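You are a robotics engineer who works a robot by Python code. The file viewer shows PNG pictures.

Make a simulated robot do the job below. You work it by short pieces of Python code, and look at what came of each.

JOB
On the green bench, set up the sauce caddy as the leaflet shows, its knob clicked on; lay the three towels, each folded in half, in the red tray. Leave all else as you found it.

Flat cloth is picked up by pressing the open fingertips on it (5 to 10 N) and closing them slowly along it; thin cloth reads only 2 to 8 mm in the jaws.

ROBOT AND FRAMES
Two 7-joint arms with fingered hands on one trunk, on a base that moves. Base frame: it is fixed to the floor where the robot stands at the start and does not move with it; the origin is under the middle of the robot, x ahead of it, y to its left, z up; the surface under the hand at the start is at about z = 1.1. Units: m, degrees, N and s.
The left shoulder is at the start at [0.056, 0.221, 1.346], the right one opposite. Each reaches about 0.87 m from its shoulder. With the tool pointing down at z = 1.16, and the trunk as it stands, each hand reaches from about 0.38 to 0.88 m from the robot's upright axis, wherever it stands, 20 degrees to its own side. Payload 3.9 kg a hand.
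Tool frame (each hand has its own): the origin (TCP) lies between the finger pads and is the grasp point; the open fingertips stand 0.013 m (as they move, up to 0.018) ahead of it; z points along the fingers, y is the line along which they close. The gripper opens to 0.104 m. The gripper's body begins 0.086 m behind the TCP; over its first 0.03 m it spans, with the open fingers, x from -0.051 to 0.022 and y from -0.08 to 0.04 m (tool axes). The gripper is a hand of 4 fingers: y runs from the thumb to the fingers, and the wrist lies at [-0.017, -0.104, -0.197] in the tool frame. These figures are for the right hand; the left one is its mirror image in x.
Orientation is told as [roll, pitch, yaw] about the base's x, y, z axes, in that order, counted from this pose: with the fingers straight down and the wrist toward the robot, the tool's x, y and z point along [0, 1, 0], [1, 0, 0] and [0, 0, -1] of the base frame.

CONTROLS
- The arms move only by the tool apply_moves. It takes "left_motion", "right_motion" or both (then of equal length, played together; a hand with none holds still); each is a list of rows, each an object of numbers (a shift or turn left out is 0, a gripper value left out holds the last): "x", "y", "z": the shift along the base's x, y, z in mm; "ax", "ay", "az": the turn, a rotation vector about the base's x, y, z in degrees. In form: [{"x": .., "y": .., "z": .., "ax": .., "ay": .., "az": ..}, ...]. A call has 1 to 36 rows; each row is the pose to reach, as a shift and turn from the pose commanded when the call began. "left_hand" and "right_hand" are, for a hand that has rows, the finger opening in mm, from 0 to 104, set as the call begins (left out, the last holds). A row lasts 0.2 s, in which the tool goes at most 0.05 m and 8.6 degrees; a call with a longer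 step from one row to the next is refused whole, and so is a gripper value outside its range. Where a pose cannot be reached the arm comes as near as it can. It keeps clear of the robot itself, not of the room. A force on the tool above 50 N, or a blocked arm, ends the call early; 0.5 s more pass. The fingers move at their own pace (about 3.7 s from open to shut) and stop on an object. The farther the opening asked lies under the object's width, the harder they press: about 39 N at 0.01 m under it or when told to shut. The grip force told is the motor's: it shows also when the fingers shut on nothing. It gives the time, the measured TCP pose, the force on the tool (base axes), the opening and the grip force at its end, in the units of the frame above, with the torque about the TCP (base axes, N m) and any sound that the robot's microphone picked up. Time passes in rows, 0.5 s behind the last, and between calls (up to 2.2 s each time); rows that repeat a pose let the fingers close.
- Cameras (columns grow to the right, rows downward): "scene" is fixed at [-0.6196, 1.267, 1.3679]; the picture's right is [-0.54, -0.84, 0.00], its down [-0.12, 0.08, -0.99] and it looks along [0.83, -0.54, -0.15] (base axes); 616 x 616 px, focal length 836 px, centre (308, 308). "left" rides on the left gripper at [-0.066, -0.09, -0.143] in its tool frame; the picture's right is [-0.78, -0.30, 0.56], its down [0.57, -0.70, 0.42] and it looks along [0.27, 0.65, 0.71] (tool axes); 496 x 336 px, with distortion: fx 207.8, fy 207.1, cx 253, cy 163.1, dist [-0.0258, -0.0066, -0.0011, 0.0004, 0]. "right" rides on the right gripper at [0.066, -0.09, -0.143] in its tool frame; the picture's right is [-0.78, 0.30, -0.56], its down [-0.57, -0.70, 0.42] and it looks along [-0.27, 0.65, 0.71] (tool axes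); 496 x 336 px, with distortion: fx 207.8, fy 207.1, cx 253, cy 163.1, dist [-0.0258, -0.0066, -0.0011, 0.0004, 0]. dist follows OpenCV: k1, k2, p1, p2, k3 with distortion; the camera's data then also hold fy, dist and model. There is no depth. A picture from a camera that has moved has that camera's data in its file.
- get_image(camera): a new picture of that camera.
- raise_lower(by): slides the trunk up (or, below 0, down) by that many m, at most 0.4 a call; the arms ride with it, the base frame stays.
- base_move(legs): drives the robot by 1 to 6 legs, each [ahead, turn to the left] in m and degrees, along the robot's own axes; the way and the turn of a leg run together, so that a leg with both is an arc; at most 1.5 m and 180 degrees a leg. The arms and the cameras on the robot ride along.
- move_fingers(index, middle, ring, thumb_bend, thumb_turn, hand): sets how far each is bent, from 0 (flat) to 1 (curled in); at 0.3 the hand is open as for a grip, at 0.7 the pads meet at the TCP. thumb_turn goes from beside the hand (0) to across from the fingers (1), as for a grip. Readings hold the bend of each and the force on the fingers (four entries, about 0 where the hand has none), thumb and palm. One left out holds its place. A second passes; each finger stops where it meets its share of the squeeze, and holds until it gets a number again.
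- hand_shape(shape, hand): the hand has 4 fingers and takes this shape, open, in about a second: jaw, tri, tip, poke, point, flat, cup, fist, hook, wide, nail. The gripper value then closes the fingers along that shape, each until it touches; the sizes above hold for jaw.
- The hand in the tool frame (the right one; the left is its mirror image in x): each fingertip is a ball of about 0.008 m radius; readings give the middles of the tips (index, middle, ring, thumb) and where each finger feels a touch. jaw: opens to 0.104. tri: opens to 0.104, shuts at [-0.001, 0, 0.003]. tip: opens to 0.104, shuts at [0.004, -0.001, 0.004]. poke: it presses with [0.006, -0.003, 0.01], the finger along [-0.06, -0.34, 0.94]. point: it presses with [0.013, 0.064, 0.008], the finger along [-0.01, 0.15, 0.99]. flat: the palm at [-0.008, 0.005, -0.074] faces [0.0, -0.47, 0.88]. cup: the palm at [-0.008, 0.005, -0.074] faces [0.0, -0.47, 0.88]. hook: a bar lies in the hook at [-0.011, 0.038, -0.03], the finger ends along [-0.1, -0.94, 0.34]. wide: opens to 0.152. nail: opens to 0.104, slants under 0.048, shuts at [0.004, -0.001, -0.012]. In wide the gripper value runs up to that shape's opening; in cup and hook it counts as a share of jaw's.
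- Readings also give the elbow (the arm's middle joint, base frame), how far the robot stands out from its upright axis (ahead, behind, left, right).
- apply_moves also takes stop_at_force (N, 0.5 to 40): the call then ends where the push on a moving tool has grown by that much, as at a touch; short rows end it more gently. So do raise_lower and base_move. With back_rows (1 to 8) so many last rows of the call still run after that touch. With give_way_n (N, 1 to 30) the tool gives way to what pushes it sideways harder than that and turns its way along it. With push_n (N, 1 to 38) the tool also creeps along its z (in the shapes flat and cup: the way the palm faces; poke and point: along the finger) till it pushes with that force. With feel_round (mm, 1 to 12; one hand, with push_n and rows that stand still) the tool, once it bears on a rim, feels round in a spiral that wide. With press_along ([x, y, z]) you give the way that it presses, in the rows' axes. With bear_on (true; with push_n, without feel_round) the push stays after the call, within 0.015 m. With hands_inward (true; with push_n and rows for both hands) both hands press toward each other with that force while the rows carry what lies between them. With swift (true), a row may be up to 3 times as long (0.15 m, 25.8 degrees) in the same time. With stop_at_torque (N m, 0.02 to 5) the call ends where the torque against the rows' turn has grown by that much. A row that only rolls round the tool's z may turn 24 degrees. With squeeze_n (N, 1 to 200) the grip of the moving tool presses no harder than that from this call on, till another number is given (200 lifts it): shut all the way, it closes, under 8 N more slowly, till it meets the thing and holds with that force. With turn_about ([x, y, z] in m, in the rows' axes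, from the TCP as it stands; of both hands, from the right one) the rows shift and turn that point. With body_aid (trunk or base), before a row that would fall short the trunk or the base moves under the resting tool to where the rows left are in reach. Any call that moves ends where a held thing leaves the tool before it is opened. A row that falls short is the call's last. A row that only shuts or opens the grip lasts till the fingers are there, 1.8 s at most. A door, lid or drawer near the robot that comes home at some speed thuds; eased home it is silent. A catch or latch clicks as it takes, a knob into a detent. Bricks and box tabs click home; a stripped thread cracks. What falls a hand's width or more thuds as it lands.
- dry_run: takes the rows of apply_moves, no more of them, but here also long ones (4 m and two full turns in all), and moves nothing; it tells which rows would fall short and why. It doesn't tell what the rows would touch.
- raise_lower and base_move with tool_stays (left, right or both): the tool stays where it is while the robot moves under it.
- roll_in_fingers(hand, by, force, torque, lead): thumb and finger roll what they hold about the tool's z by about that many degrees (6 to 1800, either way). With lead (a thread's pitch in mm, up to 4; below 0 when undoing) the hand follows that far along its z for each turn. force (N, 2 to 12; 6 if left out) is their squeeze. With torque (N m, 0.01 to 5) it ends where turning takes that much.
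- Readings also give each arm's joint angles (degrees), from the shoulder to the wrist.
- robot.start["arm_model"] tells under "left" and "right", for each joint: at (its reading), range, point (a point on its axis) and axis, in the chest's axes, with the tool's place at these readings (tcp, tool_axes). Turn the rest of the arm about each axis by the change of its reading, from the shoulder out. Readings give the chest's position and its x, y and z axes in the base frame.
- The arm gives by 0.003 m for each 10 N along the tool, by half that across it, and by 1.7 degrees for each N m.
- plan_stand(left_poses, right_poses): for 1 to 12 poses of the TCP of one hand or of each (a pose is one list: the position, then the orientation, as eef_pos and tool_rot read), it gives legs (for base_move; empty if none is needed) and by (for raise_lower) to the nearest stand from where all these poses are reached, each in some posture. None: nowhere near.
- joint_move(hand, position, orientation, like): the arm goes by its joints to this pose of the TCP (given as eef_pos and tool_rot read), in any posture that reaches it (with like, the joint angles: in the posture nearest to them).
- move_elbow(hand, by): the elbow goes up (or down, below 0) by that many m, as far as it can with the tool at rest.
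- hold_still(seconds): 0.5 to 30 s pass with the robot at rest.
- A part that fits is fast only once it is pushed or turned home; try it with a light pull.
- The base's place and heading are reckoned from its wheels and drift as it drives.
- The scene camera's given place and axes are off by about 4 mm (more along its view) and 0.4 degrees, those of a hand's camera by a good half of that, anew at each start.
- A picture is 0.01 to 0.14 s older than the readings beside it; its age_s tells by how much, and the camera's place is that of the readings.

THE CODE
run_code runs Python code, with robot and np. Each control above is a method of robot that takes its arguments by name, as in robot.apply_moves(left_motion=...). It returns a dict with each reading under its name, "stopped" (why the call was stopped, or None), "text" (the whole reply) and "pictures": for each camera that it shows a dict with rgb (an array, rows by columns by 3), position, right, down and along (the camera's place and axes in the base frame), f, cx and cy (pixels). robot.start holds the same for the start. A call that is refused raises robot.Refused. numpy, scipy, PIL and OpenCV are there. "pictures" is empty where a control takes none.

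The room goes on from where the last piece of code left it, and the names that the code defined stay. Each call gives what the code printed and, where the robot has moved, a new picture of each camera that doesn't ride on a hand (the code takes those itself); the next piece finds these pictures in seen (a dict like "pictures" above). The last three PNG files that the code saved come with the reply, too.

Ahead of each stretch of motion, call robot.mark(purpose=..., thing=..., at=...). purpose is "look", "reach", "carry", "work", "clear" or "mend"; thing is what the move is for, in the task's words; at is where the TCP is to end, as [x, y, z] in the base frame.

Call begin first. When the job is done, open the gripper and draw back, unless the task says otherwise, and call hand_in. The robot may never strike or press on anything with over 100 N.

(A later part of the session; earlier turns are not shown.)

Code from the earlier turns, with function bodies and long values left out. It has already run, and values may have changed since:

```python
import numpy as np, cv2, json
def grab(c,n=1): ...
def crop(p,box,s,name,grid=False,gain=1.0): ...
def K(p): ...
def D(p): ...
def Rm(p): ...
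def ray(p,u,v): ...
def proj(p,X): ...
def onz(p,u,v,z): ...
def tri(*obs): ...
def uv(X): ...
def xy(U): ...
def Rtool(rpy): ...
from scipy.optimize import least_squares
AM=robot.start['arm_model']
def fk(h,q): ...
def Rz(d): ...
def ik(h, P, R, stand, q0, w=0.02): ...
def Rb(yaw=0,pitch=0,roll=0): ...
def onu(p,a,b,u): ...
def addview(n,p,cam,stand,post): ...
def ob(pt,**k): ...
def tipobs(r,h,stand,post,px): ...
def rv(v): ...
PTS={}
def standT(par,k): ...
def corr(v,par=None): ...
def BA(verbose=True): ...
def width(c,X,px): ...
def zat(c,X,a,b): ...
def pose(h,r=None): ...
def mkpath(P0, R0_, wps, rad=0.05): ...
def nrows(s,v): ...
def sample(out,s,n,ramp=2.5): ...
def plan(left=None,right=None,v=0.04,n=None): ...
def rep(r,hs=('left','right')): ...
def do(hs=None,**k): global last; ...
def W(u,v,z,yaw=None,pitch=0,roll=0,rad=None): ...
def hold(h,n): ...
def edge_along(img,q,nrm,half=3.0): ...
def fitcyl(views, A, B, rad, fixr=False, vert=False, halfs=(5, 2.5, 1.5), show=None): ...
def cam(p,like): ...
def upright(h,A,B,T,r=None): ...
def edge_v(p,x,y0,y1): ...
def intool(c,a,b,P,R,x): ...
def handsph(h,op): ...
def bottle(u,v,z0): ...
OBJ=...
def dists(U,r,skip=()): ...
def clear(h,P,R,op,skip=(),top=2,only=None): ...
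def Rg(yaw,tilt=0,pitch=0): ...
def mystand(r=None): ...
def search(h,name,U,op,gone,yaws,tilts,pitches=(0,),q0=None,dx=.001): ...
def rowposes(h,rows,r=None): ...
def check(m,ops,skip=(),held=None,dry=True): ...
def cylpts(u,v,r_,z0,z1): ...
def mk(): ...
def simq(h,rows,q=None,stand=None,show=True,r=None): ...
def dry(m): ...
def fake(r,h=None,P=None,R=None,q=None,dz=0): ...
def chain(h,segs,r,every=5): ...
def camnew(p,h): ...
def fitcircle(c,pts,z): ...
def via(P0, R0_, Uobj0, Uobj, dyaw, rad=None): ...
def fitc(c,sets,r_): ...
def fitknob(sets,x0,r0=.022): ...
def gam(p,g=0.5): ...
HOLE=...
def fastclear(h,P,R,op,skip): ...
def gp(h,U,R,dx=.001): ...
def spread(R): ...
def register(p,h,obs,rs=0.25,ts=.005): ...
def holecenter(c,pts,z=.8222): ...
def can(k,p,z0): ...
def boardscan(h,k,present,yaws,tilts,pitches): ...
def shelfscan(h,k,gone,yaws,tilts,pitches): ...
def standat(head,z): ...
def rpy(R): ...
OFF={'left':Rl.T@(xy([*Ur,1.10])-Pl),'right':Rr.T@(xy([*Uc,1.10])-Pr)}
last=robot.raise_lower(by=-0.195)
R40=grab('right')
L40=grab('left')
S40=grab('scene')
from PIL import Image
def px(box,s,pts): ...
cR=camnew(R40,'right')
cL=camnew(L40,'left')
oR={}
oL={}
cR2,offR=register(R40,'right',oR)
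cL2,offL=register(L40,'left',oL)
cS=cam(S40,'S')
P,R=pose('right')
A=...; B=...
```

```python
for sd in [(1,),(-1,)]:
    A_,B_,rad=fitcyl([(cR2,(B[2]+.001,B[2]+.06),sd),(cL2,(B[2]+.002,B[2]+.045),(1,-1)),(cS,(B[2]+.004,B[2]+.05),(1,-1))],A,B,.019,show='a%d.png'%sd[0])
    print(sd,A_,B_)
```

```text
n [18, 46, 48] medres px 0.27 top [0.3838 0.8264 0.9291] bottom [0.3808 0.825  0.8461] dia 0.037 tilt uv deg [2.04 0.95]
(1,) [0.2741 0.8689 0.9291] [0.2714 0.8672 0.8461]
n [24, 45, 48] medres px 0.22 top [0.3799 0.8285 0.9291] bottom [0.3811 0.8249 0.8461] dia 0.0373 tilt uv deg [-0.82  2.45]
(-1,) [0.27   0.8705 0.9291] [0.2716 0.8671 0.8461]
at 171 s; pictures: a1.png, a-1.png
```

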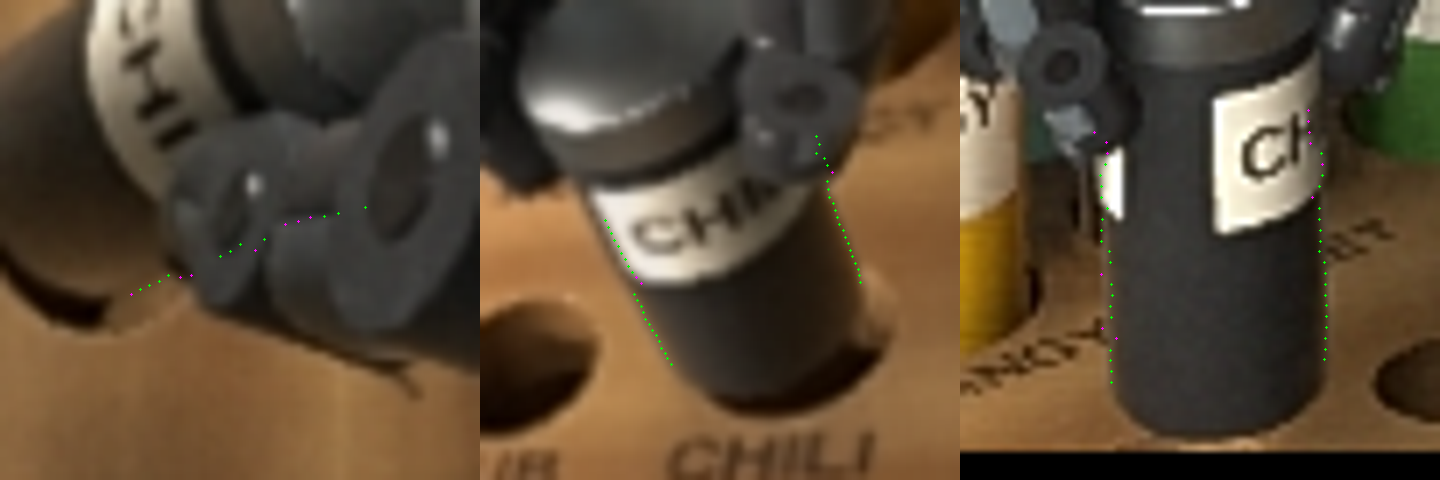

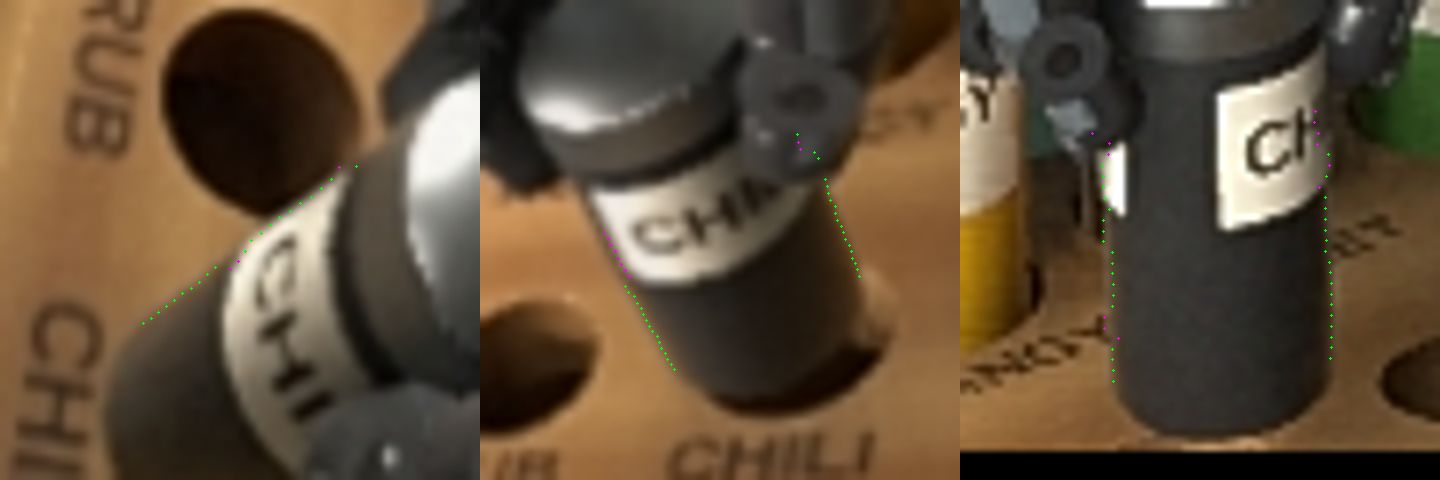

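```python
B=xy([.3811,.8250,.8461]); A=B+xy([np.tan(np.radians(-.5)),np.tan(np.radians(1.6)),1])*.083
Pn,Rn=upright('right',A,B,PTS['hCHILI']); print(uv(Pn),rpy(Rn))
OBJ['chili']=can('chili',HOLE['chili'],.792); OBJ['rub']=can('rub',(.19,.84),.3)
m=plan(right=[(Pn+[0,0,.829],Rn,.002),(Pn+[0,0,.786],Rn)],v=.005)
check(m,{'right':31},skip=('chili',))
for op in (31,42,46,50): print(op,clear('right',Pn+[0,0,.793]+offR,Rn,op,('chili',),top=3))
simq('right',m['right_motion'])
```

```text
[0.3984 0.8221 0.0654] [0.72, -1.33, 77.29]
right 16 rows; clearance [(2, 21.6, 'tangy', 'ring'), (3, 18.1, 'tangy', 'ring'), (4, 14.3, 'tangy', 'ring'), (5, 11.3, 'tangy', 'ring'), (6, 10.3, 'tangy', 'ring'), (7, 9.6, 'tangy', 'ring'), (8, 8.6, 'tangy', 'ring'), (9, 8.1, 'tangy', 'ring'), (10, 8.1, 'tangy', 'ring'), (11, 7.9, 'tangy', 'ring'), (12, 7.4, 'tangy', 'ring'), (13, 7.4, 'tangy', 'ring'), (14, 7.4, 'tangy', 'ring'), (15, 7.4, 'tangy', 'ring')]
hand-hand min 0.083
every row is in reach
31 [(13.5, 'tangy', 'ring'), (22.4, 'hot', 'ring'), (25.7, 'board', 'thumb')]
42 [(13.8, 'tangy', 'ring'), (19.3, 'hot', 'ring'), (25.6, 'board', 'thumb')]
46 [(13.9, 'tangy', 'ring'), (18.2, 'hot', 'ring'), (25.5, 'board', 'thumb')]
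50 [(14.0, 'tangy', 'ring'), (17.0, 'hot', 'ring'), (25.5, 'board', 'thumb')]
   0 [ 44.  19. -53.  80.  22. -62.  42.] 0.0 [0.38 0.37 1.1 ]
   4 [ 43.  20. -54.  78.  22. -58.  42.] 0.0 [0.39 0.36 1.1 ]
   8 [ 42.  19. -54.  75.  21. -55.  42.] 0.0 [0.38 0.36 1.09]
   12 [ 42.  18. -55.  72.  20. -52.  42.] 0.0 [0.38 0.37 1.09]
   15 [ 42.  17. -56.  70.  20. -51.  43.] 0.0 [0.37 0.37 1.09]
at 171 s; pictures: scene
```

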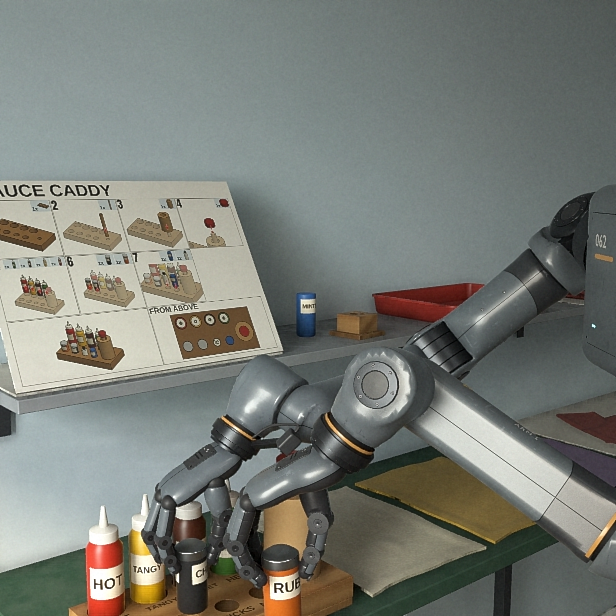

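```python
robot.mark(purpose='carry',thing='CHILI shaker',at=(Pn+[0,0,.793]).tolist())
do(**m,stop_at_force=4)
print('foot z',pose('right')[0][2]-Pn[2])
R41=grab('right'); L41=grab('left')
crop(R41,(170,130,330,336),4,'a.png',gain=1.4); crop(L41,(290,30,480,150),6,'b.png',gain=1.3)
```

```text
t 174.4 stopped: stopped in row 15 (right hand): the force on the tool changed by as much as was asked; the commanded pose now lies on the row's line, as far along as the tool got
right joints allow a turn about the tool's z of: [70.0, -70.0]
stopped in row 15 (right hand): the force on the tool changed by as much as was asked; the commanded pose now lies on the row's line, as far along as the tool got
right uv [0.3982 0.8229 0.8574] rot [1.1, -1.4, 77.3] F [0.1, 0.3, -0.5] T [-0.03, 0.01, 0.0] gap 0.0309 grip 13.2 ff [6.9, 5.4, 0.0, 0.0, 11.8, 0.0]
   q [41.4, 17.2, -54.3, 71.3, 20.0, -51.8, 41.5] elbow [0.37 0.36 1.09] tips [[0.0089, 0.0217, 0.0042], [-0.0109, 0.0237, 0.0034], [-0.0315, 0.016, -0.0003], [-0.0004, -0.0242, 0.0028]]
chest [-0.0487, 0.303, 1.2838]
foot z 0.7920406702285444
at 174 s; pictures: scene, a.png, b.png
```

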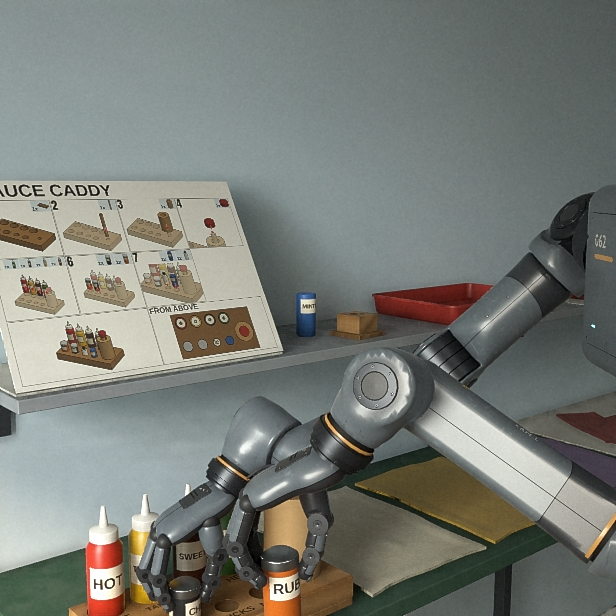

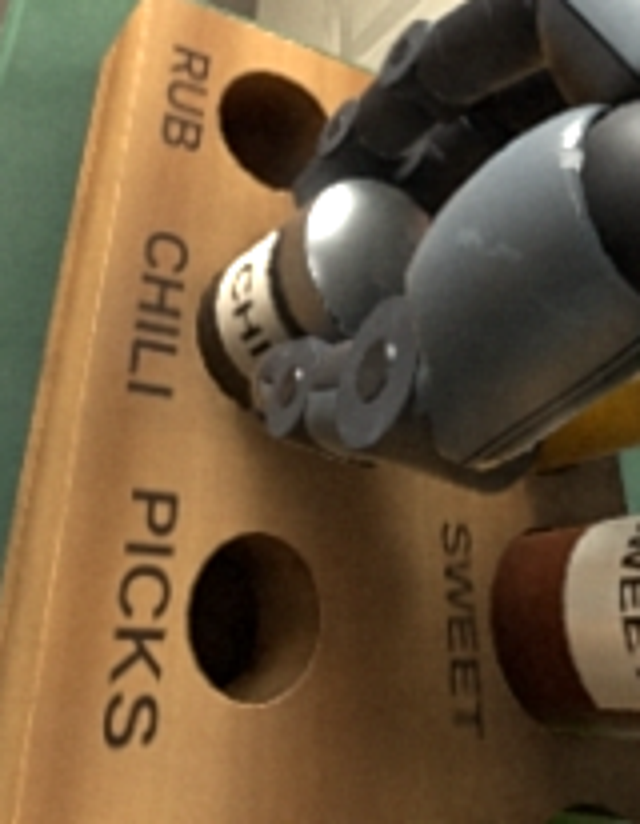

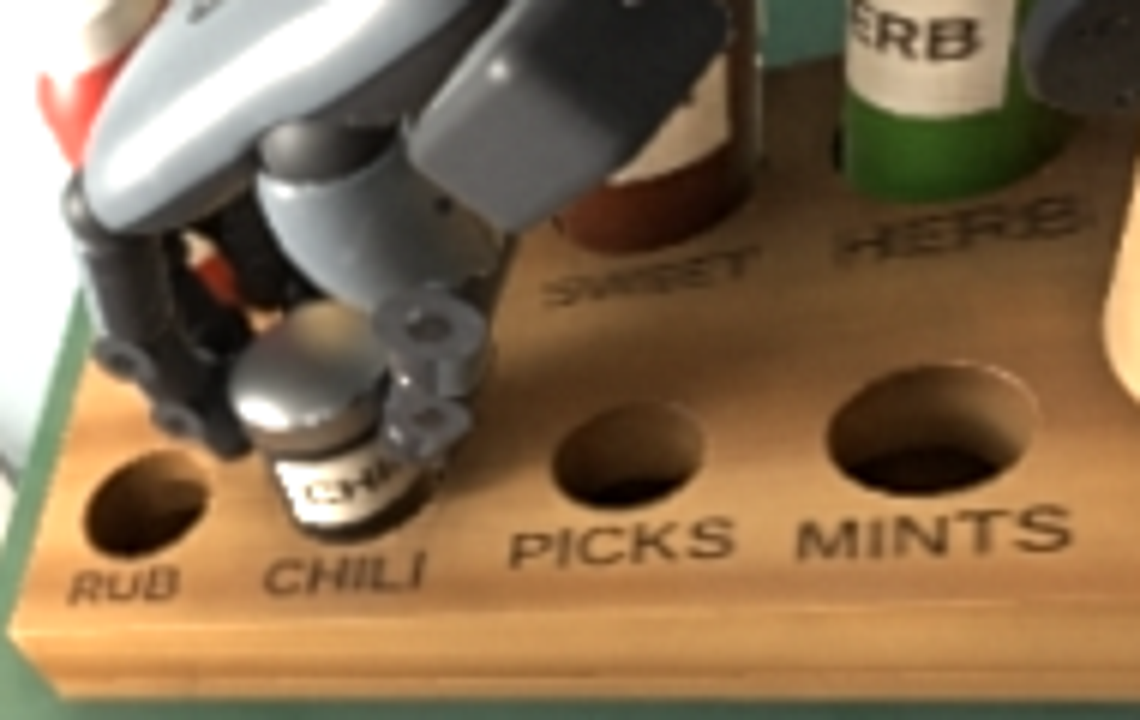

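```python
def armclear(pts,skip=()):
    U=np.array([uv(p) for p in pts]); S=[]; r=[]
    for a,b,ra,rb in ((U[1],U[3],.06,.058),(U[3],U[5],.058,.05)):
        for t in np.linspace(0,1,12): S.append(a*(1-t)+b*t); r.append(ra*(1-t)+rb*t)
    d=dists(np.array(S),np.array(r),skip); k=min(d,key=lambda k:d[k].min()); return round(float(d[k].min())*1000),k
QL=[9,24,-19,100,14,-70,23]; QR=[42,18,-50,75,20,-55,40]
q,e,pts=ik('right',*pose('right'),mystand(),last['right_joint angles']); print(np.round([uv(p) for p in pts],3), armclear(pts))
print(AM['left']['range'],AM['right']['range'])
tasks={'Lpick':('left',(.649,.413,1.162),[(y,0,p) for y in (-20,0,20) for p in (0,-10,-20)],QL,'mints',44),
 'Rpick':('right',(.627,-.201,1.15),[(y,0,p) for y in (-40,-25,-10,0) for p in (-6,-15)],QR,'picks',40),
 'Lplace':('left',(*HOLE['mints'],.855),[(22,-5,0),(22,-5,-10),(10,-5,-10)],QL,'mints',44),
 'Rplace':('right',(*HOLE['picks'],.843),[(10,0,-6),(20,0,-6),(20,0,-15),(30,0,-15)],QR,'picks',40)}
for head in (50.8,42,35,28,20):
    for z in (1.2,1.28,1.36):
        st=standat(head,z); out=[]
        for nm,(h,U,oris,q0,sk,op) in tasks.items():
            ok=[]
            for o in oris:
                R=Rg(*o); P=gp(h,U,R); q,e,pts=ik(h,P,R,st,q0)
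                if e<1: ok.append((o,int(q[3]),armclear(pts)[0]))
            out.append((nm,len(ok),max(ok,key=lambda a:a[2]) if ok else None))
        print(head,z,out)
```

```text
[[0.154 0.264 1.284]
 [0.215 0.231 1.289]
 [0.266 0.264 1.227]
 [0.373 0.366 1.085]
 [0.372 0.474 1.052]
 [0.38  0.713 1.051]
 [0.391 0.746 1.008]] (15, 'post')
[[-66.0, 170.0], [-23.0, 147.0], [-147.0, 147.0], [2.0, 144.0], [-164.0, 164.0], [-115.0, 115.0], [-172.0, 172.0]] [[-66.0, 170.0], [-23.0, 147.0], [-147.0, 147.0], [2.0, 144.0], [-164.0, 164.0], [-115.0, 115.0], [-172.0, 172.0]]
50.8 1.2 [('Lpick', 3, ((20, 0, -20), 40, 147)), ('Rpick', 8, ((0, 0, -15), 90, 86)), ('Lplace', 3, ((10, -5, -10), 99, 118)), ('Rplace', 4, ((20, 0, -15), 80, 68))]
50.8 1.28 [('Lpick', 3, ((20, 0, -20), 45, 147)), ('Rpick', 8, ((-10, 0, -15), 100, 115)), ('Lplace', 3, ((10, -5, -10), 89, 118)), ('Rplace', 4, ((20, 0, -15), 68, 79))]
50.8 1.36 [('Lpick', 2, ((0, 0, -20), 47, 144)), ('Rpick', 8, ((-10, 0, -6), 95, 136)), ('Lplace', 3, ((10, -5, -10), 75, 118)), ('Rplace', 4, ((20, 0, -15), 50, 88))]
42 1.2 [('Lpick', 6, ((20, 0, -10), 35, 156)), ('Rpick', 8, ((0, 0, -15), 93, 73)), ('Lplace', 3, ((10, -5, -10), 107, 118)), ('Rplace', 4, ((20, 0, -15), 70, 74))]
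42 1.28 [('Lpick', 7, ((20, 0, -10), 42, 156)), ('Rpick', 8, ((-10, 0, -15), 103, 108)), ('Lplace', 3, ((10, -5, -10), 97, 118)), ('Rplace', 4, ((20, 0, -15), 57, 85))]
42 1.36 [('Lpick', 7, ((20, 0, -10), 42, 156)), ('Rpick', 8, ((0, 0, -6), 94, 131)), ('Lplace', 3, ((10, -5, -10), 83, 118)), ('Rplace', 4, ((10, 0, -6), 23, 97))]
35 1.2 [('Lpick', 9, ((20, 0, -10), 47, 156)), ('Rpick', 8, ((-10, 0, -15), 100, 75)), ('Lplace', 3, ((10, -5, -10), 113, 118)), ('Rplace', 4, ((20, 0, -15), 62, 81))]
35 1.28 [('Lpick', 9, ((20, 0, -10), 53, 156)), ('Rpick', 8, ((-10, 0, -15), 105, 106)), ('Lplace', 3, ((10, -5, -10), 103, 118)), ('Rplace', 4, ((20, 0, -15), 46, 90))]
35 1.36 [('Lpick', 9, ((20, 0, -10), 50, 156)), ('Rpick', 8, ((0, 0, -6), 95, 129)), ('Lplace', 3, ((10, -5, -10), 89, 118)), ('Rplace', 2, ((20, 0, -6), 19, 87))]
28 1.2 [('Lpick', 9, ((20, 0, -10), 58, 156)), ('Rpick', 8, ((0, 0, -15), 97, 83)), ('Lplace', 3, ((10, -5, -10), 118, 118)), ('Rplace', 4, ((20, 0, -15), 52, 86))]
28 1.28 [('Lpick', 9, ((20, 0, -10), 62, 156)), ('Rpick', 8, ((0, 0, -15), 101, 109)), ('Lplace', 3, ((10, -5, -10), 108, 118)), ('Rplace', 3, ((20, 0, -15), 33, 95))]
28 1.36 [('Lpick', 9, ((20, 0, -10), 60, 156)), ('Rpick', 8, ((0, 0, -6), 96, 130)), ('Lplace', 3, ((10, -5, -10), 95, 118)), ('Rplace', 0, None)]
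20 1.2 [('Lpick', 9, ((20, 0, 0), 61, 144)), ('Rpick', 8, ((0, 0, -15), 98, 92)), ('Lplace', 3, ((10, -5, -10), 124, 118)), ('Rplace', 3, ((20, 0, -15), 44, 90))]
20 1.28 [('Lpick', 9, ((20, 0, -10), 72, 156)), ('Rpick', 8, ((0, 0, -15), 101, 114)), ('Lplace', 3, ((10, -5, -10), 113, 118)), ('Rplace', 0, None)]
20 1.36 [('Lpick', 9, ((20, 0, -10), 71, 156)), ('Rpick', 8, ((0, 0, -6), 95, 134)), ('Lplace', 3, ((10, -5, -10), 100, 118)), ('Rplace', 0, None)]
at 174 s; pictures: none, as the robot has not moved
```

```python
sv=dict(OBJ)
OBJ['rub']=can('rub',HOLE['rub'],.792)
def best(h,k,gz,op,others,yaws,tilts=(0,),pitches=(0,)):
    for o in ('mints','picks'): OBJ[o]=can(o,HOLE[o],.792) if o in others else sv[o]
    L=[]
    for y in yaws:
        for t in tilts:
            for p in pitches:
                R=Rg(y,t,p); P=gp(h,(*HOLE[k],.792+gz),R)
                c=min(fastclear(h,P+[0,0,dz],R,o_,(k,)) for o_ in (op-14,op) for dz in (0,.03))
                L.append((c,y,t,p))
    return sorted(L,reverse=True)[:4]
for others in ((),('picks',)):
    print('mints with',others,best('left','mints',.062,41,others,range(-30,46,5),(-10,-5,0,5),(0,-6,-10)))
for others in ((),('mints',)):
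    print('picks with',others,best('right','picks',.050,38,others,range(-10,91,5),(-5,0,5),(0,-6)))
OBJ.update(sv)
```

```text
mints with () [((21.5, 'roll', 'thumb'), 30, -5, -6), ((21.5, 'roll', 'thumb'), 30, -10, -6), ((21.3, 'roll', 'index'), 25, -10, -6), ((21.0, 'roll', 'index'), 25, -5, -6)]
mints with ('picks',) [((10.8, 'picks', 'ring'), 0, -10, -6), ((10.7, 'roll', 'index'), 0, -10, 0), ((10.6, 'picks', 'ring'), 0, -10, -10), ((10.3, 'roll', 'index'), 0, -5, -6)]
picks with () [((12.5, 'board', 'index'), -10, 0, 0), ((11.6, 'board', 'index'), -10, -5, 0), ((10.7, 'sweet', 'middle'), -5, 0, 0), ((10.3, 'board', 'thumb'), 10, 5, -6)]
picks with ('mints',) [((10.3, 'board', 'thumb'), 10, 5, -6), ((10.3, 'board', 'thumb'), 5, 5, -6), ((10.2, 'sweet', 'middle'), 20, 5, -6), ((10.2, 'sweet', 'middle'), 15, 5, -6)]
at 174 s; pictures: none, as the robot has not moved
```

```python
OBJ['rub']=can('rub',(.19,.84),.3)
def simshow(h,rows,skip=(),q=None,stand=None,r=None,step=3):
    q=np.array((r or last)[h+'_joint angles'] if q is None else q,float); o=[]
    for i,(P,R) in enumerate(rowposes(h,rows,r)):
        q,e,pts=ik(h,P,R,stand or mystand(r),q,w=0.01); o.append((i,np.round(q).astype(int).tolist(),round(e,1),uv(pts[3]).round(2).tolist(),armclear(pts,skip),uv(P).round(3).tolist()))
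    for a in o[::step]+[o[-1]]: print('   ',a)
    print('   worst arm',min((a[4],a[0]) for a in o),'max err',max(a[2] for a in o)); return q
P,R=pose('right')
Rp=Rg(-10,0,0); Ppick=gp('right',(.627,-.201,1.151),Rp)
wr=[(P+[0,0,.05],R,.02),(xy([.365,.78,1.02]),Rg(65),.06),(xy([.42,.66,1.15]),Rg(55),.06),(xy([.56,.45,1.25]),Rg(35),.08),(xy([.62,.12,1.25]),Rg(10),.1),(Ppick+[0,0,.065],Rp)]
PL,RL=pose('left')
for yaw in (20,35,50,65):
    for t in (0,-8):
        Rr=Rg(yaw,t); Pp=gp('left',(*HOLE['rub'],.792+.068),Rr); q,e,pts=ik('left',Pp,Rr,mystand(),last['left_joint angles'])
        print(yaw,t,fastclear('left',Pp,Rr,31,('rub',)),fastclear('left',Pp,Rr,48,('rub',)),np.round(q),round(e,1))
m=plan(right=wr,v=.042)
check(m,{'right':48})
qe=simshow('right',m['right_motion'])
for y in (-25,-10,0): print(y,clear('right',gp('right',(.627,-.201,1.151),Rg(y)),Rg(y),46,('picks',),top=3))
for y in (-10,0,10):
    Rq=Rg(y); Pq=gp('right',(*HOLE['picks'],.843),Rq); q,e,pts=ik('right',Pq,Rq,mystand(),last['right_joint angles']); print(y,np.round(q),round(e,1),armclear(pts),clear('right',Pq,Rq,38,('picks',),top=3))
```

```text
20 0 (18.3, 'hot', 'index') (13.3, 'hot', 'index') [ 42.   9. -29.  58.  29. -53.  -1.] 0.0
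20 -8 (20.8, 'hot', 'index') (16.0, 'hot', 'index') [ 44.   9. -24.  54.  38. -54.  -7.] 0.0
35 0 (19.7, 'chili', 'thumb') (17.8, 'hot', 'index') [ 40.   7. -31.  59.  15. -54.  21.] 0.0
35 -8 (22.2, 'chili', 'thumb') (22.0, 'chili', 'thumb') [ 39.   8. -26.  59.  23. -53.  16.] 0.0
50 0 (11.1, 'chili', 'thumb') (9.4, 'chili', 'thumb') [ 40.   5. -32.  57.   3. -58.  41.] 0.0
50 -8 (13.9, 'chili', 'thumb') (11.9, 'chili', 'thumb') [ 38.   6. -28.  60.   8. -54.  38.] 0.0
65 0 (3.9, 'chili', 'thumb') (-0.0, 'chili', 'thumb') [ 43.   3. -35.  52.  -4. -63.  60.] 0.0
65 -8 (6.0, 'chili', 'thumb') (2.3, 'chili', 'thumb') [ 38.   4. -30.  58.  -3. -59.  58.] 0.0
right 33 rows; clearance [(0, 2.3, 'chili', 'index'), (1, 8.9, 'chili', 'index'), (2, 22.2, 'tangy', 'ring')]
hand-hand min 0.066
every row is in reach
    (0, [41, 18, -54, 73, 20, -53, 41], np.float64(0.0), [0.37, 0.36, 1.09], (22, 'post'), [0.398, 0.823, 0.866])
    (3, [38, 17, -43, 91, 17, -74, 39], np.float64(0.0), [0.37, 0.36, 1.08], (98, 'post'), [0.38, 0.8, 0.968])
    (6, [36, 17, -33, 110, 15, -97, 38], np.float64(0.0), [0.37, 0.35, 1.07], (104, 'shelf'), [0.386, 0.733, 1.071])
    (9, [37, 28, -23, 126, 25, -111, 43], np.float64(0.0), [0.42, 0.32, 1.1], (59, 'shelf'), [0.429, 0.648, 1.152])
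    (12, [32, 50, -9, 135, 45, -113, 52], np.float64(0.0), [0.47, 0.22, 1.15], (22, 'shelf'), [0.492, 0.552, 1.201])
    (15, [20, 63, 15, 137, 59, -113, 50], np.float64(0.0), [0.47, 0.14, 1.18], (12, 'trayF'), [0.551, 0.45, 1.242])
    (18, [-4, 64, 44, 138, 65, -113, 44], np.float64(0.0), [0.42, 0.06, 1.18], (50, 'trayF'), [0.582, 0.33, 1.25])
    (21, [-19, 58, 65, 135, 65, -113, 34], np.float64(0.0), [0.37, 0.01, 1.16], (93, 'trayF'), [0.604, 0.207, 1.25])
    (24, [-25, 52, 77, 126, 61, -113, 21], np.float64(0.0), [0.33, -0.01, 1.15], (111, 'trayF'), [0.619, 0.082, 1.245])
    (27, [-27, 50, 87, 113, 54, -111, 7], np.float64(0.0), [0.32, -0.01, 1.15], (117, 'trayF'), [0.624, -0.042, 1.234])
    (30, [-31, 54, 95, 92, 48, -104, -5], np.float64(0.0), [0.32, -0.03, 1.17], (126, 'trayF'), [0.626, -0.167, 1.222])
    (32, [-34, 56, 96, 85, 48, -101, -7], np.float64(0.0), [0.31, -0.03, 1.18], (132, 'trayF'), [0.627, -0.2, 1.219])
   worst arm ((7, 'trayF'), 14) max err 0.0
-25 [(13.7, 'trayR', 'thumb'), (42.5, 'shelf', 'index'), (53.0, 'trayF', 'thumb')]
-10 [(19.8, 'trayR', 'thumb'), (42.5, 'shelf', 'index'), (53.0, 'trayF', 'thumb')]
0 [(16.3, 'trayR', 'index'), (42.5, 'shelf', 'index'), (55.3, 'trayF', 'thumb')]
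-10 [ 44.  -2. -51.  53.  -1. -96. 113.] 0.0 (72, 'post') [(13.4, 'sweet', 'middle'), (13.5, 'board', 'index'), (22.4, 'herb', 'ring')]
0 [ 40.   1. -51.  60.  -3. -92. 105.] 0.0 (66, 'post') [(8.7, 'sweet', 'middle'), (13.5, 'board', 'index'), (18.9, 'herb', 'ring')]
10 [ 37.   5. -52.  66.  -5. -88.  96.] 0.0 (60, 'post') [(6.8, 'sweet', 'middle'), (13.5, 'board', 'index'), (18.8, 'herb', 'ring')]
at 174 s; pictures: scene
```

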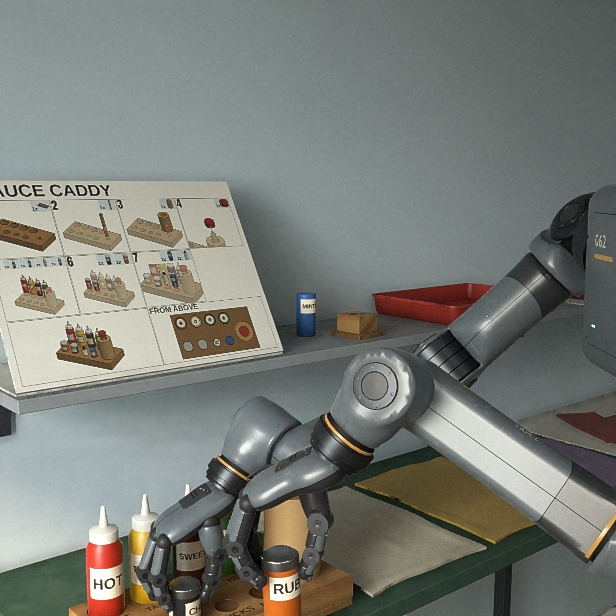

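```python
wr=[(P+[0,0,.05],R,.02),(xy([.30,.76,.96]),Rg(65),.06),(xy([.29,.60,.93]),Rg(50),.06),(xy([.44,.36,.86]),Rg(20),.1),(xy([.46,.05,.88]),Rg(-15),.1),(xy([.42,-.2,1.05]),Rg(-35),.1),(xy([.45,-.24,1.22]),Rg(-35),.08),(Ppick+[0,0,.065],Rp)]
m=plan(right=wr,v=.048); print(len(m['right_motion']))
check(m,{'right':48},dry=False)
qe=simshow('right',m['right_motion'])
```

```text
35
right 35 rows; clearance [(0, 2.3, 'chili', 'index'), (1, 12.3, 'chili', 'index'), (7, 19.5, 'roll', 'ring')]
hand-hand min 0.012
    (0, [41, 18, -54, 73, 20, -53, 41], np.float64(0.0), [0.38, 0.36, 1.09], (22, 'post'), [0.398, 0.823, 0.867])
    (3, [35, 18, -50, 96, 12, -75, 47], np.float64(0.0), [0.37, 0.34, 1.07], (99, 'post'), [0.332, 0.779, 0.942])
    (6, [24, 32, -60, 123, 2, -89, 68], np.float64(0.0), [0.39, 0.25, 1.06], (88, 'shelf'), [0.293, 0.65, 0.939])
    (9, [6, 52, -60, 137, -8, -86, 84], np.float64(0.0), [0.4, 0.12, 1.09], (65, 'trayF'), [0.339, 0.522, 0.907])
    (12, [-14, 74, -50, 139, -11, -72, 103], np.float64(0.0), [0.4, 0.03, 1.19], (73, 'trayF'), [0.41, 0.404, 0.875])
    (15, [-30, 104, -49, 140, -18, -61, 143], np.float64(0.0), [0.42, 0.03, 1.33], (97, 'trayF'), [0.446, 0.268, 0.866])
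    (18, [31, 121, -129, 135, -37, -51, 170], np.float64(0.0), [0.39, 0.03, 1.4], (112, 'trayF'), [0.455, 0.127, 0.876])
    (21, [44, 145, -145, 129, -41, -31, 170], np.float64(12.9), [0.29, 0.0, 1.46], (115, 'trayF'), [0.45, -0.006, 0.92])
    (24, [23, 145, -132, 126, -25, -28, 170], np.float64(60.7), [0.31, 0.04, 1.49], (98, 'trayF'), [0.432, -0.123, 0.998])
    (27, [-18, 145, -117, 124, 101, 46, 66], np.float64(0.0), [0.37, 0.12, 1.5], (200, 'trayF'), [0.431, -0.211, 1.106])
    (30, [-37, 145, -113, 108, 89, 63, 88], np.float64(0.0), [0.4, 0.15, 1.48], (254, 'trayF'), [0.498, -0.228, 1.216])
    (33, [-35, 141, -104, 90, 83, 64, 91], np.float64(0.0), [0.41, 0.13, 1.47], (198, 'wall'), [0.618, -0.202, 1.219])
    (34, [-34, 140, -104, 88, 82, 64, 92], np.float64(0.0), [0.41, 0.13, 1.47], (189, 'wall'), [0.627, -0.2, 1.219])
   worst arm ((22, 'post'), 0) max err 89.8
at 174 s; pictures: none, as the robot has not moved
```

```python
def simpath(h,P0,R0,wps,q,stand,v=.042,skip=(),step=3,op=46,show=True):
    o,s=mkpath(P0,R0,wps); rows=sample(o,s,nrows(s,v)); out=[]; q=np.array(q,float)
    for i,a in enumerate(rows):
        P=P0+np.array([a[k] for k in 'xyz'])/1000; R=rv(np.radians([a[k] for k in('ax','ay','az')]))@R0
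        q,e,pts=ik(h,P,R,stand,q,w=.01); out.append((i,np.round(q).astype(int).tolist(),round(float(e),1),uv(pts[3]).round(2).tolist(),armclear(pts,skip),fastclear(h,P,R,op,skip),uv(P).round(3).tolist()))
    if show:
        for a in out[::step]+[out[-1]]: print('   ',a)
    print('   rows',len(rows),'worst arm',min((a[4],a[0]) for a in out),'hand',min((a[5],a[0]) for a in out),'max err',max(a[2] for a in out),'j6',min(a[1][5] for a in out),'j4',max(a[1][3] for a in out)); return q
OBJ['rub']=can('rub',HOLE['rub'],.792)
for head,z in ((36,1.284),(36,1.33),(32,1.284)):
    st=standat(head,z); print('HEAD',head,z)
    for y,p in ((-10,0),(0,0),(10,-6),(0,-6)):
        Rq=Rg(y,0,p); Pq=gp('right',(*HOLE['picks'],.843),Rq); q,e,pts=ik('right',Pq,Rq,st,last['right_joint angles']); print('  place',y,p,np.round(q),round(e,1),armclear(pts),clear('right',Pq,Rq,38,('picks',),top=2))
    P0=xy([.42,.58,1.08]); R0=Rg(50); q,e,pts=ik('right',P0,R0,st,[36,17,-33,110,15,-97,38])
    simpath('right',P0,R0,[(xy([.47,.48,1.2]),Rg(40,0,-8),.06),(xy([.60,.25,1.22]),Rg(20,0,-12),.1),(xy([.62,0,1.22]),Rg(5,0,-8),.1),(Ppick+[0,0,.065],Rp)],q,st,show=(z==1.284 and head==36))
```

```text
HEAD 36 1.284
  place -10 0 [  77.  -21. -114.   25.   71.  -73.  122.] 4.4 (101, 'post') [(13.4, 'sweet', 'middle'), (13.5, 'board', 'index')]
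  place 0 0 [ 59. -20. -67.  26.  13. -77. 106.] 0.0 (92, 'post') [(8.7, 'sweet', 'middle'), (13.5, 'board', 'index')]
  place 10 -6 [ 51. -15. -67.  39.  -0. -77. 101.] 0.0 (87, 'post') [(11.2, 'board', 'thumb'), (11.2, 'sweet', 'middle')]
  place 0 -6 [ 61. -21. -79.  25.  18. -78. 112.] 0.1 (102, 'post') [(11.2, 'board', 'thumb'), (13.1, 'sweet', 'middle')]
    (0, [29, 17, -34, 125, 12, -104, 38], 0.0, [0.34, 0.22, 1.05], (127, 'shelf'), (45.7, 'shelf', 'ring'), [0.423, 0.575, 1.086])
    (3, [32, 25, -24, 136, 18, -113, 41], 0.0, [0.38, 0.2, 1.07], (96, 'shelf'), (65.3, 'shelf', 'ring'), [0.456, 0.507, 1.166])
    (6, [27, 40, -5, 142, 33, -113, 42], 8.7, [0.4, 0.12, 1.1], (62, 'trayF'), (74.8, 'holder', 'ring'), [0.513, 0.405, 1.207])
    (9, [16, 38, 16, 142, 31, -113, 29], 1.9, [0.37, 0.09, 1.08], (79, 'trayF'), (75.2, 'holder', 'index'), [0.573, 0.293, 1.216])
    (12, [10, 38, 36, 138, 35, -113, 18], 0.0, [0.35, 0.06, 1.07], (86, 'trayF'), (68.4, 'trayL', 'thumb'), [0.606, 0.171, 1.22])
    (15, [5, 41, 54, 129, 39, -113, 9], 0.0, [0.33, 0.02, 1.08], (93, 'trayF'), (81.7, 'trayF', 'thumb'), [0.616, 0.045, 1.22])
    (18, [4, 48, 65, 112, 37, -112, -1], 0.0, [0.34, -0.01, 1.11], (96, 'trayF'), (79.0, 'picks', 'ring'), [0.623, -0.082, 1.22])
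    (21, [1, 58, 71, 91, 35, -108, -7], 0.0, [0.34, -0.04, 1.16], (107, 'trayF'), (33.8, 'picks', 'middle'), [0.627, -0.192, 1.219])
    (22, [0, 59, 72, 89, 34, -107, -8], 0.0, [0.34, -0.04, 1.16], (108, 'trayF'), (34.4, 'picks', 'index'), [0.627, -0.2, 1.219])
   rows 23 worst arm ((57, 'trayF'), 5) hand ((32.6, 'picks', 'ring'), 20) max err 9.5 j6 -113 j4 142
HEAD 36 1.33
  place -10 0 [  72.  -21. -120.   25.   71.  -67.  126.] 17.3 (99, 'post') [(13.4, 'sweet', 'middle'), (13.5, 'board', 'index')]
  place 0 0 [  71.  -21. -122.   25.   69.  -63.  119.] 6.9 (96, 'post') [(8.7, 'sweet', 'middle'), (13.5, 'board', 'index')]
  place 10 -6 [ 58. -21. -90.  21.  22. -65. 109.] 0.2 (98, 'post') [(11.2, 'board', 'thumb'), (11.2, 'sweet', 'middle')]
  place 0 -6 [  70.  -21. -122.   26.   61.  -66.  124.] 9.6 (103, 'post') [(11.2, 'board', 'thumb'), (13.1, 'sweet', 'middle')]
   rows 23 worst arm ((99, 'trayF'), 16) hand ((32.6, 'picks', 'ring'), 20) max err 1.3 j6 -113 j4 142
HEAD 32 1.284
  place -10 0 [  77.  -21. -111.   30.   66.  -72.  124.] 14.9 (95, 'post') [(13.4, 'sweet', 'middle'), (13.5, 'board', 'index')]
  place 0 0 [  76.  -21. -111.   29.   63.  -69.  116.] 4.2 (93, 'post') [(8.7, 'sweet', 'middle'), (13.5, 'board', 'index')]
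  place 10 -6 [ 58. -21. -76.  29.   9. -72. 103.] 0.1 (92, 'post') [(11.2, 'board', 'thumb'), (11.2, 'sweet', 'middle')]
  place 0 -6 [  75.  -21. -112.   32.   56.  -71.  121.] 6.7 (100, 'post') [(11.2, 'board', 'thumb'), (13.1, 'sweet', 'middle')]
   rows 23 worst arm ((70, 'trayF'), 5) hand ((32.6, 'picks', 'ring'), 20) max err 0.0 j6 -113 j4 142
at 174 s; pictures: none, as the robot has not moved
```

```python
def merge(ms,delays):
    out={}
    for m_,d in zip(ms,delays):
        for k,rows in m_.items(): out[k]=[{'x':0}]*d+list(rows)
    n=max(len(r) for r in out.values())
    return {k:r+[r[-1]]*(n-len(r)) for k,r in out.items()}
OBJ['rub']=can('rub',(.19,.84),.3)
P,R=pose('right'); PL,RL=pose('left')
mR=plan(right=[(P+[0,0,.05],R,.02),(xy([.375,.78,1.02]),Rg(66),.06),(xy([.415,.665,1.15]),Rg(55,0,-8))],v=.04)
Rh=Rz(-10)@RL; foot=PTS['hRUB']-offL*[1,1,0]; foot=np.r_[foot[:2],.838]; Ph=foot-Rh@OFF['left']
mL=plan(left=[(xy([.33,.885,.965]),Rz(-7)@RL,.05),(Ph+[0,0,.025]+xy([-.008,0,0]),Rh,.02),(Ph,Rh)],v=.03)
m=merge([mR,mL],[0,5])
check(m,{'right':48,'left':30},held=('left',cylpts(*uv(PL+RL@OFF['left'])[:2],.019,PL[2]-.066,PL[2]+.017)),skip=('rub',))
simshow('right',m['right_motion']); simshow('left',m['left_motion'])
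```

```text
left 16 rows; clearance [(15, 23.2, 'hot', 'index')]
  held [(13, np.float64(25.0), 'chili'), (14, np.float64(22.2), 'board'), (15, np.float64(16.9), 'board')]
right 16 rows; clearance [(0, 2.3, 'chili', 'index'), (1, 8.1, 'chili', 'index'), (2, 19.7, 'tangy', 'ring')]
hand-hand min 0.073
every row is in reach
    (0, [41, 18, -54, 73, 20, -53, 41], np.float64(0.0), [0.37, 0.36, 1.09], (21, 'post'), [0.398, 0.823, 0.865])
    (3, [38, 16, -41, 90, 17, -74, 36], np.float64(0.0), [0.37, 0.36, 1.08], (95, 'post'), [0.386, 0.801, 0.966])
    (6, [33, 13, -31, 110, 9, -94, 33], np.float64(0.0), [0.35, 0.34, 1.06], (125, 'shelf'), [0.39, 0.738, 1.067])
    (9, [30, 10, -22, 125, 2, -106, 29], np.float64(0.0), [0.34, 0.34, 1.05], (135, 'shelf'), [0.413, 0.67, 1.144])
    (12, [30, 10, -21, 125, 2, -107, 28], np.float64(0.0), [0.34, 0.34, 1.05], (136, 'shelf'), [0.415, 0.665, 1.15])
    (15, [30, 10, -21, 125, 2, -107, 28], np.float64(0.0), [0.34, 0.34, 1.05], (136, 'shelf'), [0.415, 0.665, 1.15])
    (15, [30, 10, -21, 125, 2, -107, 28], np.float64(0.0), [0.34, 0.34, 1.05], (136, 'shelf'), [0.415, 0.665, 1.15])
   worst arm ((21, 'post'), 0) max err 0.0
    (0, [9, 24, -20, 121, 14, -84, 23], np.float64(0.0), [-0.17, 0.63, 1.02], (325, 'post'), [0.189, 0.84, 0.974])
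    (3, [9, 24, -20, 121, 14, -84, 23], np.float64(0.0), [-0.17, 0.63, 1.02], (325, 'post'), [0.189, 0.84, 0.974])
    (6, [12, 23, -21, 117, 14, -83, 23], np.float64(0.0), [-0.16, 0.64, 1.03], (312, 'post'), [0.211, 0.847, 0.973])
    (9, [26, 22, -27, 100, 19, -77, 24], np.float64(0.0), [-0.1, 0.68, 1.05], (270, 'post'), [0.291, 0.873, 0.967])
    (12, [40, 20, -35, 79, 24, -66, 24], np.float64(0.0), [-0.04, 0.7, 1.09], (213, 'shelf'), [0.369, 0.887, 0.942])
    (15, [45, 18, -42, 67, 27, -56, 26], np.float64(0.0), [-0.02, 0.71, 1.1], (178, 'tangy'), [0.399, 0.889, 0.904])
    (15, [45, 18, -42, 67, 27, -56, 26], np.float64(0.0), [-0.02, 0.71, 1.1], (178, 'tangy'), [0.399, 0.889, 0.904])
   worst arm ((178, 'tangy'), 15) max err 0.0
at 174 s; pictures: scene
```

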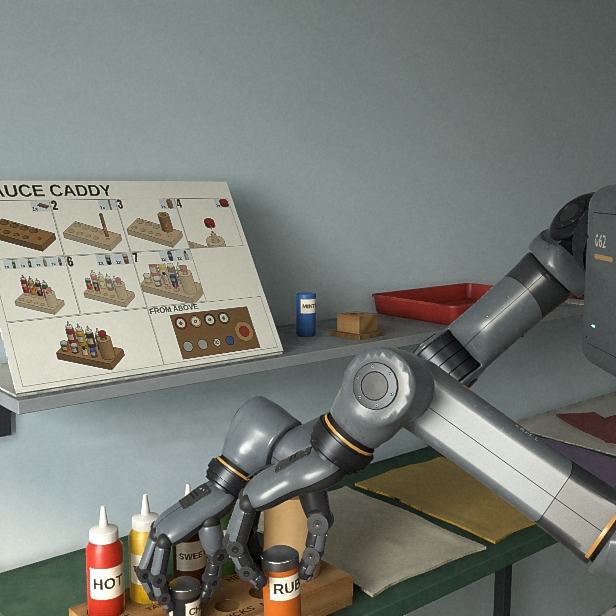

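```python
robot.mark(purpose='clear',thing='CHILI shaker',at=pose('right')[0].tolist())
do(**hold('right',1),right_hand=47)
robot.mark(purpose='carry',thing='RUB shaker',at=Ph.tolist())
do(**m)
R42=grab('right'); L42=grab('left'); S42=grab('scene')
crop(R42,(100,130,330,336),4,'a.png',gain=1.4); crop(L42,(200,100,420,336),4,'b.png',grid=10,gain=1.3)
```

```text
t 175.7 stopped: None
right joints allow a turn about the tool's z of: [70.0, -70.0]
right uv [0.399  0.8225 0.8569] rot [1.1, -1.4, 77.3] F [-0.1, 0.3, -0.2] T [-0.03, -0.01, -0.01] gap 0.0464 grip 0.0 ff [0.1, 0.0, 0.0, 0.0, 0.1, 0.0]
   q [41.3, 17.3, -54.3, 71.3, 20.0, -51.7, 41.5] elbow [0.37 0.36 1.09] tips [[0.01, 0.0308, 0.0038], [-0.0113, 0.0304, 0.0038], [-0.032, 0.031, 0.0], [0.0, -0.0321, 0.0032]]
chest [-0.0489, 0.303, 1.2839]
t 179.2 stopped: None
left joints allow a turn about the tool's z of: [50.0, -70.0]
right joints allow a turn about the tool's z of: [90.0, -240.0]
left uv [0.3997 0.8889 0.9046] rot [0.2, -0.1, 39.5] F [-0.1, -0.1, -1.1] T [0.02, -0.03, 0.02] gap 0.0296 grip 13.1 ff [6.0, 6.1, 0.0, 0.0, 11.7, 0.0]
   q [42.3, 12.2, -34.0, 65.6, 21.2, -58.5, 20.5] elbow [-0.01  0.69  1.09] tips [[-0.0089, 0.0227, 0.004], [0.0111, 0.0236, 0.0043], [0.0307, 0.0174, 0.0002], [-0.0002, -0.0235, 0.0031]]
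right uv [0.4154 0.6647 1.1496] rot [-0.3, -7.9, 62.4] F [0.1, 0.2, -0.1] T [-0.01, 0.01, 0.01] gap 0.0466 grip 0.0 ff [0.0, 0.0, 0.0, 0.0, 0.0, 0.0]
   q [37.2, 37.1, -31.6, 129.9, 23.8, -100.8, 51.9] elbow [0.44 0.29 1.12] tips [[0.01, 0.0308, 0.0038], [-0.0113, 0.0304, 0.0038], [-0.032, 0.031, 0.0], [0.0, -0.0321, 0.0032]]
chest [-0.0488, 0.3029, 1.2841]
at 179 s; pictures: scene, a.png, b.png
```

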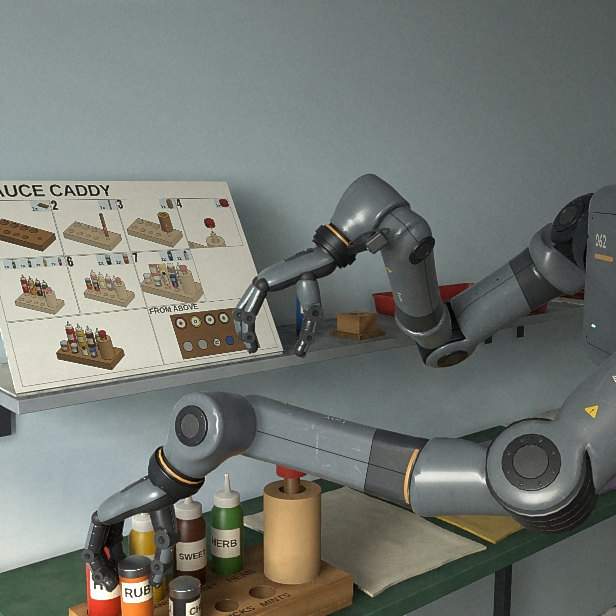

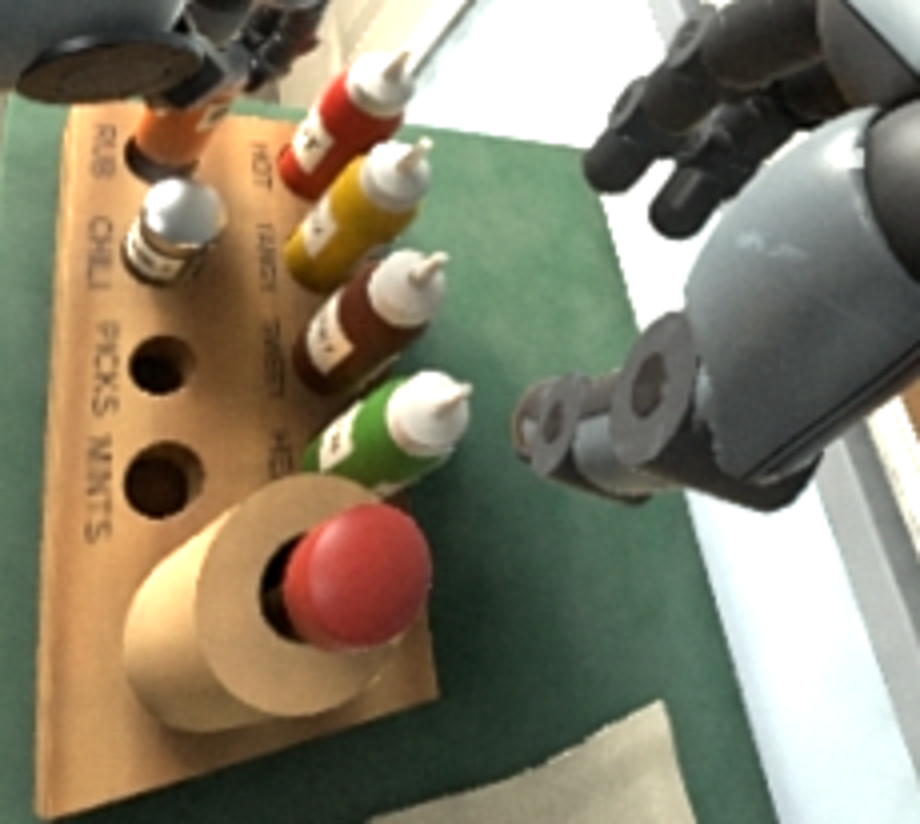

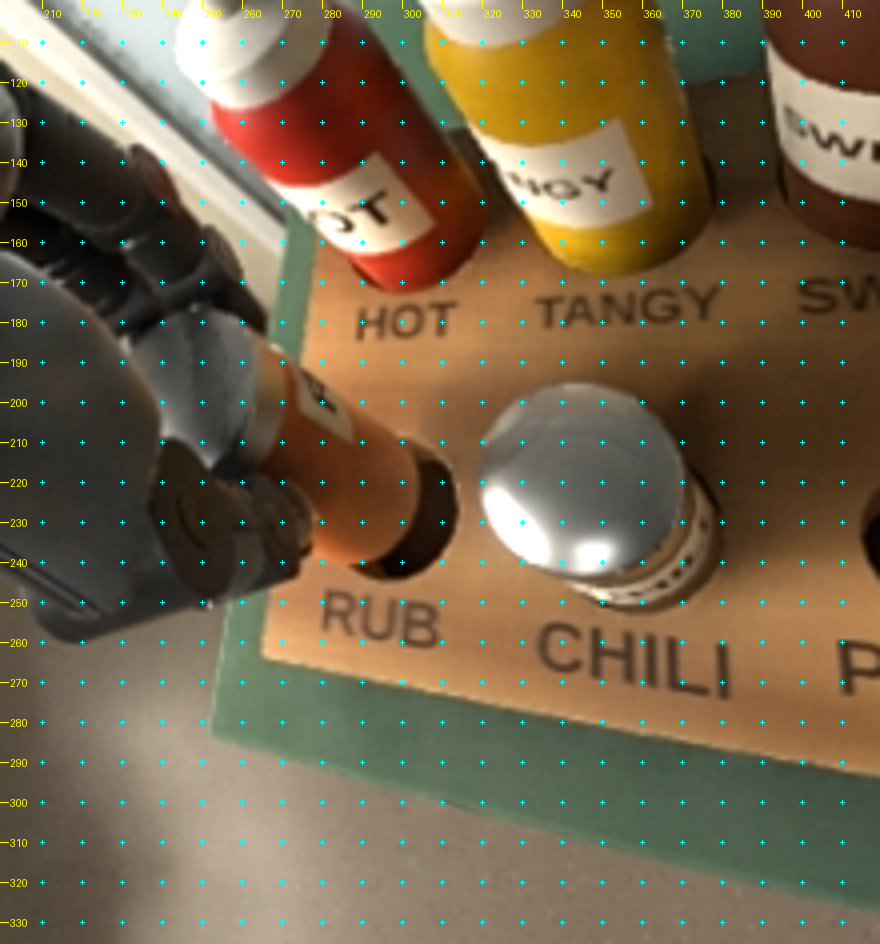

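```python
cR=camnew(R42,'right'); cL=camnew(L42,'left')
def ring(c,X,r_,angs=range(0,360,15),half=3,gmin=6):
    # edge points of a level circle, refined along the image normal
    img=c['rgb'].astype(float); out=[]
    for a in np.radians(list(angs)):
        d=np.array([np.cos(a),np.sin(a),0]); t3=np.array([-np.sin(a),np.cos(a),0]); q=proj(c,X+r_*d); t=proj(c,X+r_*d+.001*t3)-q; t/=np.linalg.norm(t)
        if not(4<q[0]<img.shape[1]-5 and 4<q[1]<img.shape[0]-5): continue
        e,g=edge_along(img,q,np.array([-t[1],t[0]]),half)
        if e is not None and g>gmin: out.append(e)
    return out
def fitring(c,X,r_,angs=range(0,360,15),halfs=(4,2,1.5)):
    X=np.array(X,float)
    for hf in halfs:
        E=ring(c,X,r_,angs,hf); Y=np.array([onz(c,a,b,X[2])[:2] for a,b in E])
        s=least_squares(lambda x:(np.linalg.norm(Y-x,axis=1)-r_)*1000,X[:2],loss='cauchy',f_scale=.4,x_scale=.001); X=np.r_[s.x,X[2]]
    return X,len(E),round(float(np.median(abs(s.fun))),2)
oR={}
for k,r_ in (('hPICKS',.0162),('hMINTS',.018)):
    X,n,e=fitring(cR,PTS[k]-offR*[1,1,0],r_); oR[k]=tuple(proj(cR,X)); print(k,uv(X),n,e,oR[k])
oL={}
X,n,e=fitring(cL,PTS['hPICKS']-offL*[1,1,0],.0162); oL['hPICKS']=tuple(proj(cL,X)); print(uv(X),n,e,oL)
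Xr,res=fitc(cL,[(.8222,[(302.5,209.5),(311,214.7),(314,226),(310,237.5),(297,244.2),(288,240.5)])],.020); print(uv(np.r_[Xr,.8222]),res)
X,n,e=fitring(cL,np.r_[Xr,.8222],.020,angs=range(-180,0,10),halfs=(2,1.5)); print(uv(X),n,e); oL['hRUB']=tuple(proj(cL,X))
cR2,offR2=register(R42,'right',oR); cL2,offL2=register(L42,'left',oL); cS=cam(S42,'S')
P,R=pose('left'); B=P+R@OFF['left']+offL2; A=B+[0,0,.083]; print('pred',uv(B))
A,B,rad=fitcyl([(cR2,(B[2]+.002,B[2]+.035),(1,-1)),(cL2,(B[2]+.002,B[2]+.06),(1,)),(cL2,(B[2]+.001,B[2]+.008),(-1,)),(cS,(B[2]+.012,B[2]+.055),(1,-1))],A,B,.019,show='a.png')
```

```text
hPICKS [0.3976 0.7606 0.8221] 24 0.26 (np.float64(140.39151836611316), np.float64(220.75853772623648))
hMINTS [0.3966 0.7036 0.8222] 24 0.17 (np.float64(140.73676631246204), np.float64(249.40600024946121))
[0.3966 0.764  0.8221] 24 0.12 {'hPICKS': (np.float64(438.88232742105777), np.float64(235.6327744868776))}
[0.3997 0.8881 0.8222] [-0.7  0.3 -0.2 -0.1  0.1 -0.5]
[0.399  0.8885 0.8222] 18 0.14
true minus told (uv, mm) [-3.1  4.1  0.1] rot [0.07 0.06 0.02] res [ 0.  -0.  -0.1 -0. ]
true minus told (uv, mm) [-2.8  0.8 -0. ] rot [-0.06  0.02  0.39] res [ 0.  -0.5 -0.1  0.8]
pred [0.3961 0.8909 0.8387]
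n [46, 24, 24, 41] medres px 0.23 top [0.3974 0.8892 0.9217] bottom [0.3979 0.8935 0.8387] dia 0.0365 tilt uv deg [-0.29 -2.98]
at 179 s; pictures: a.png
```

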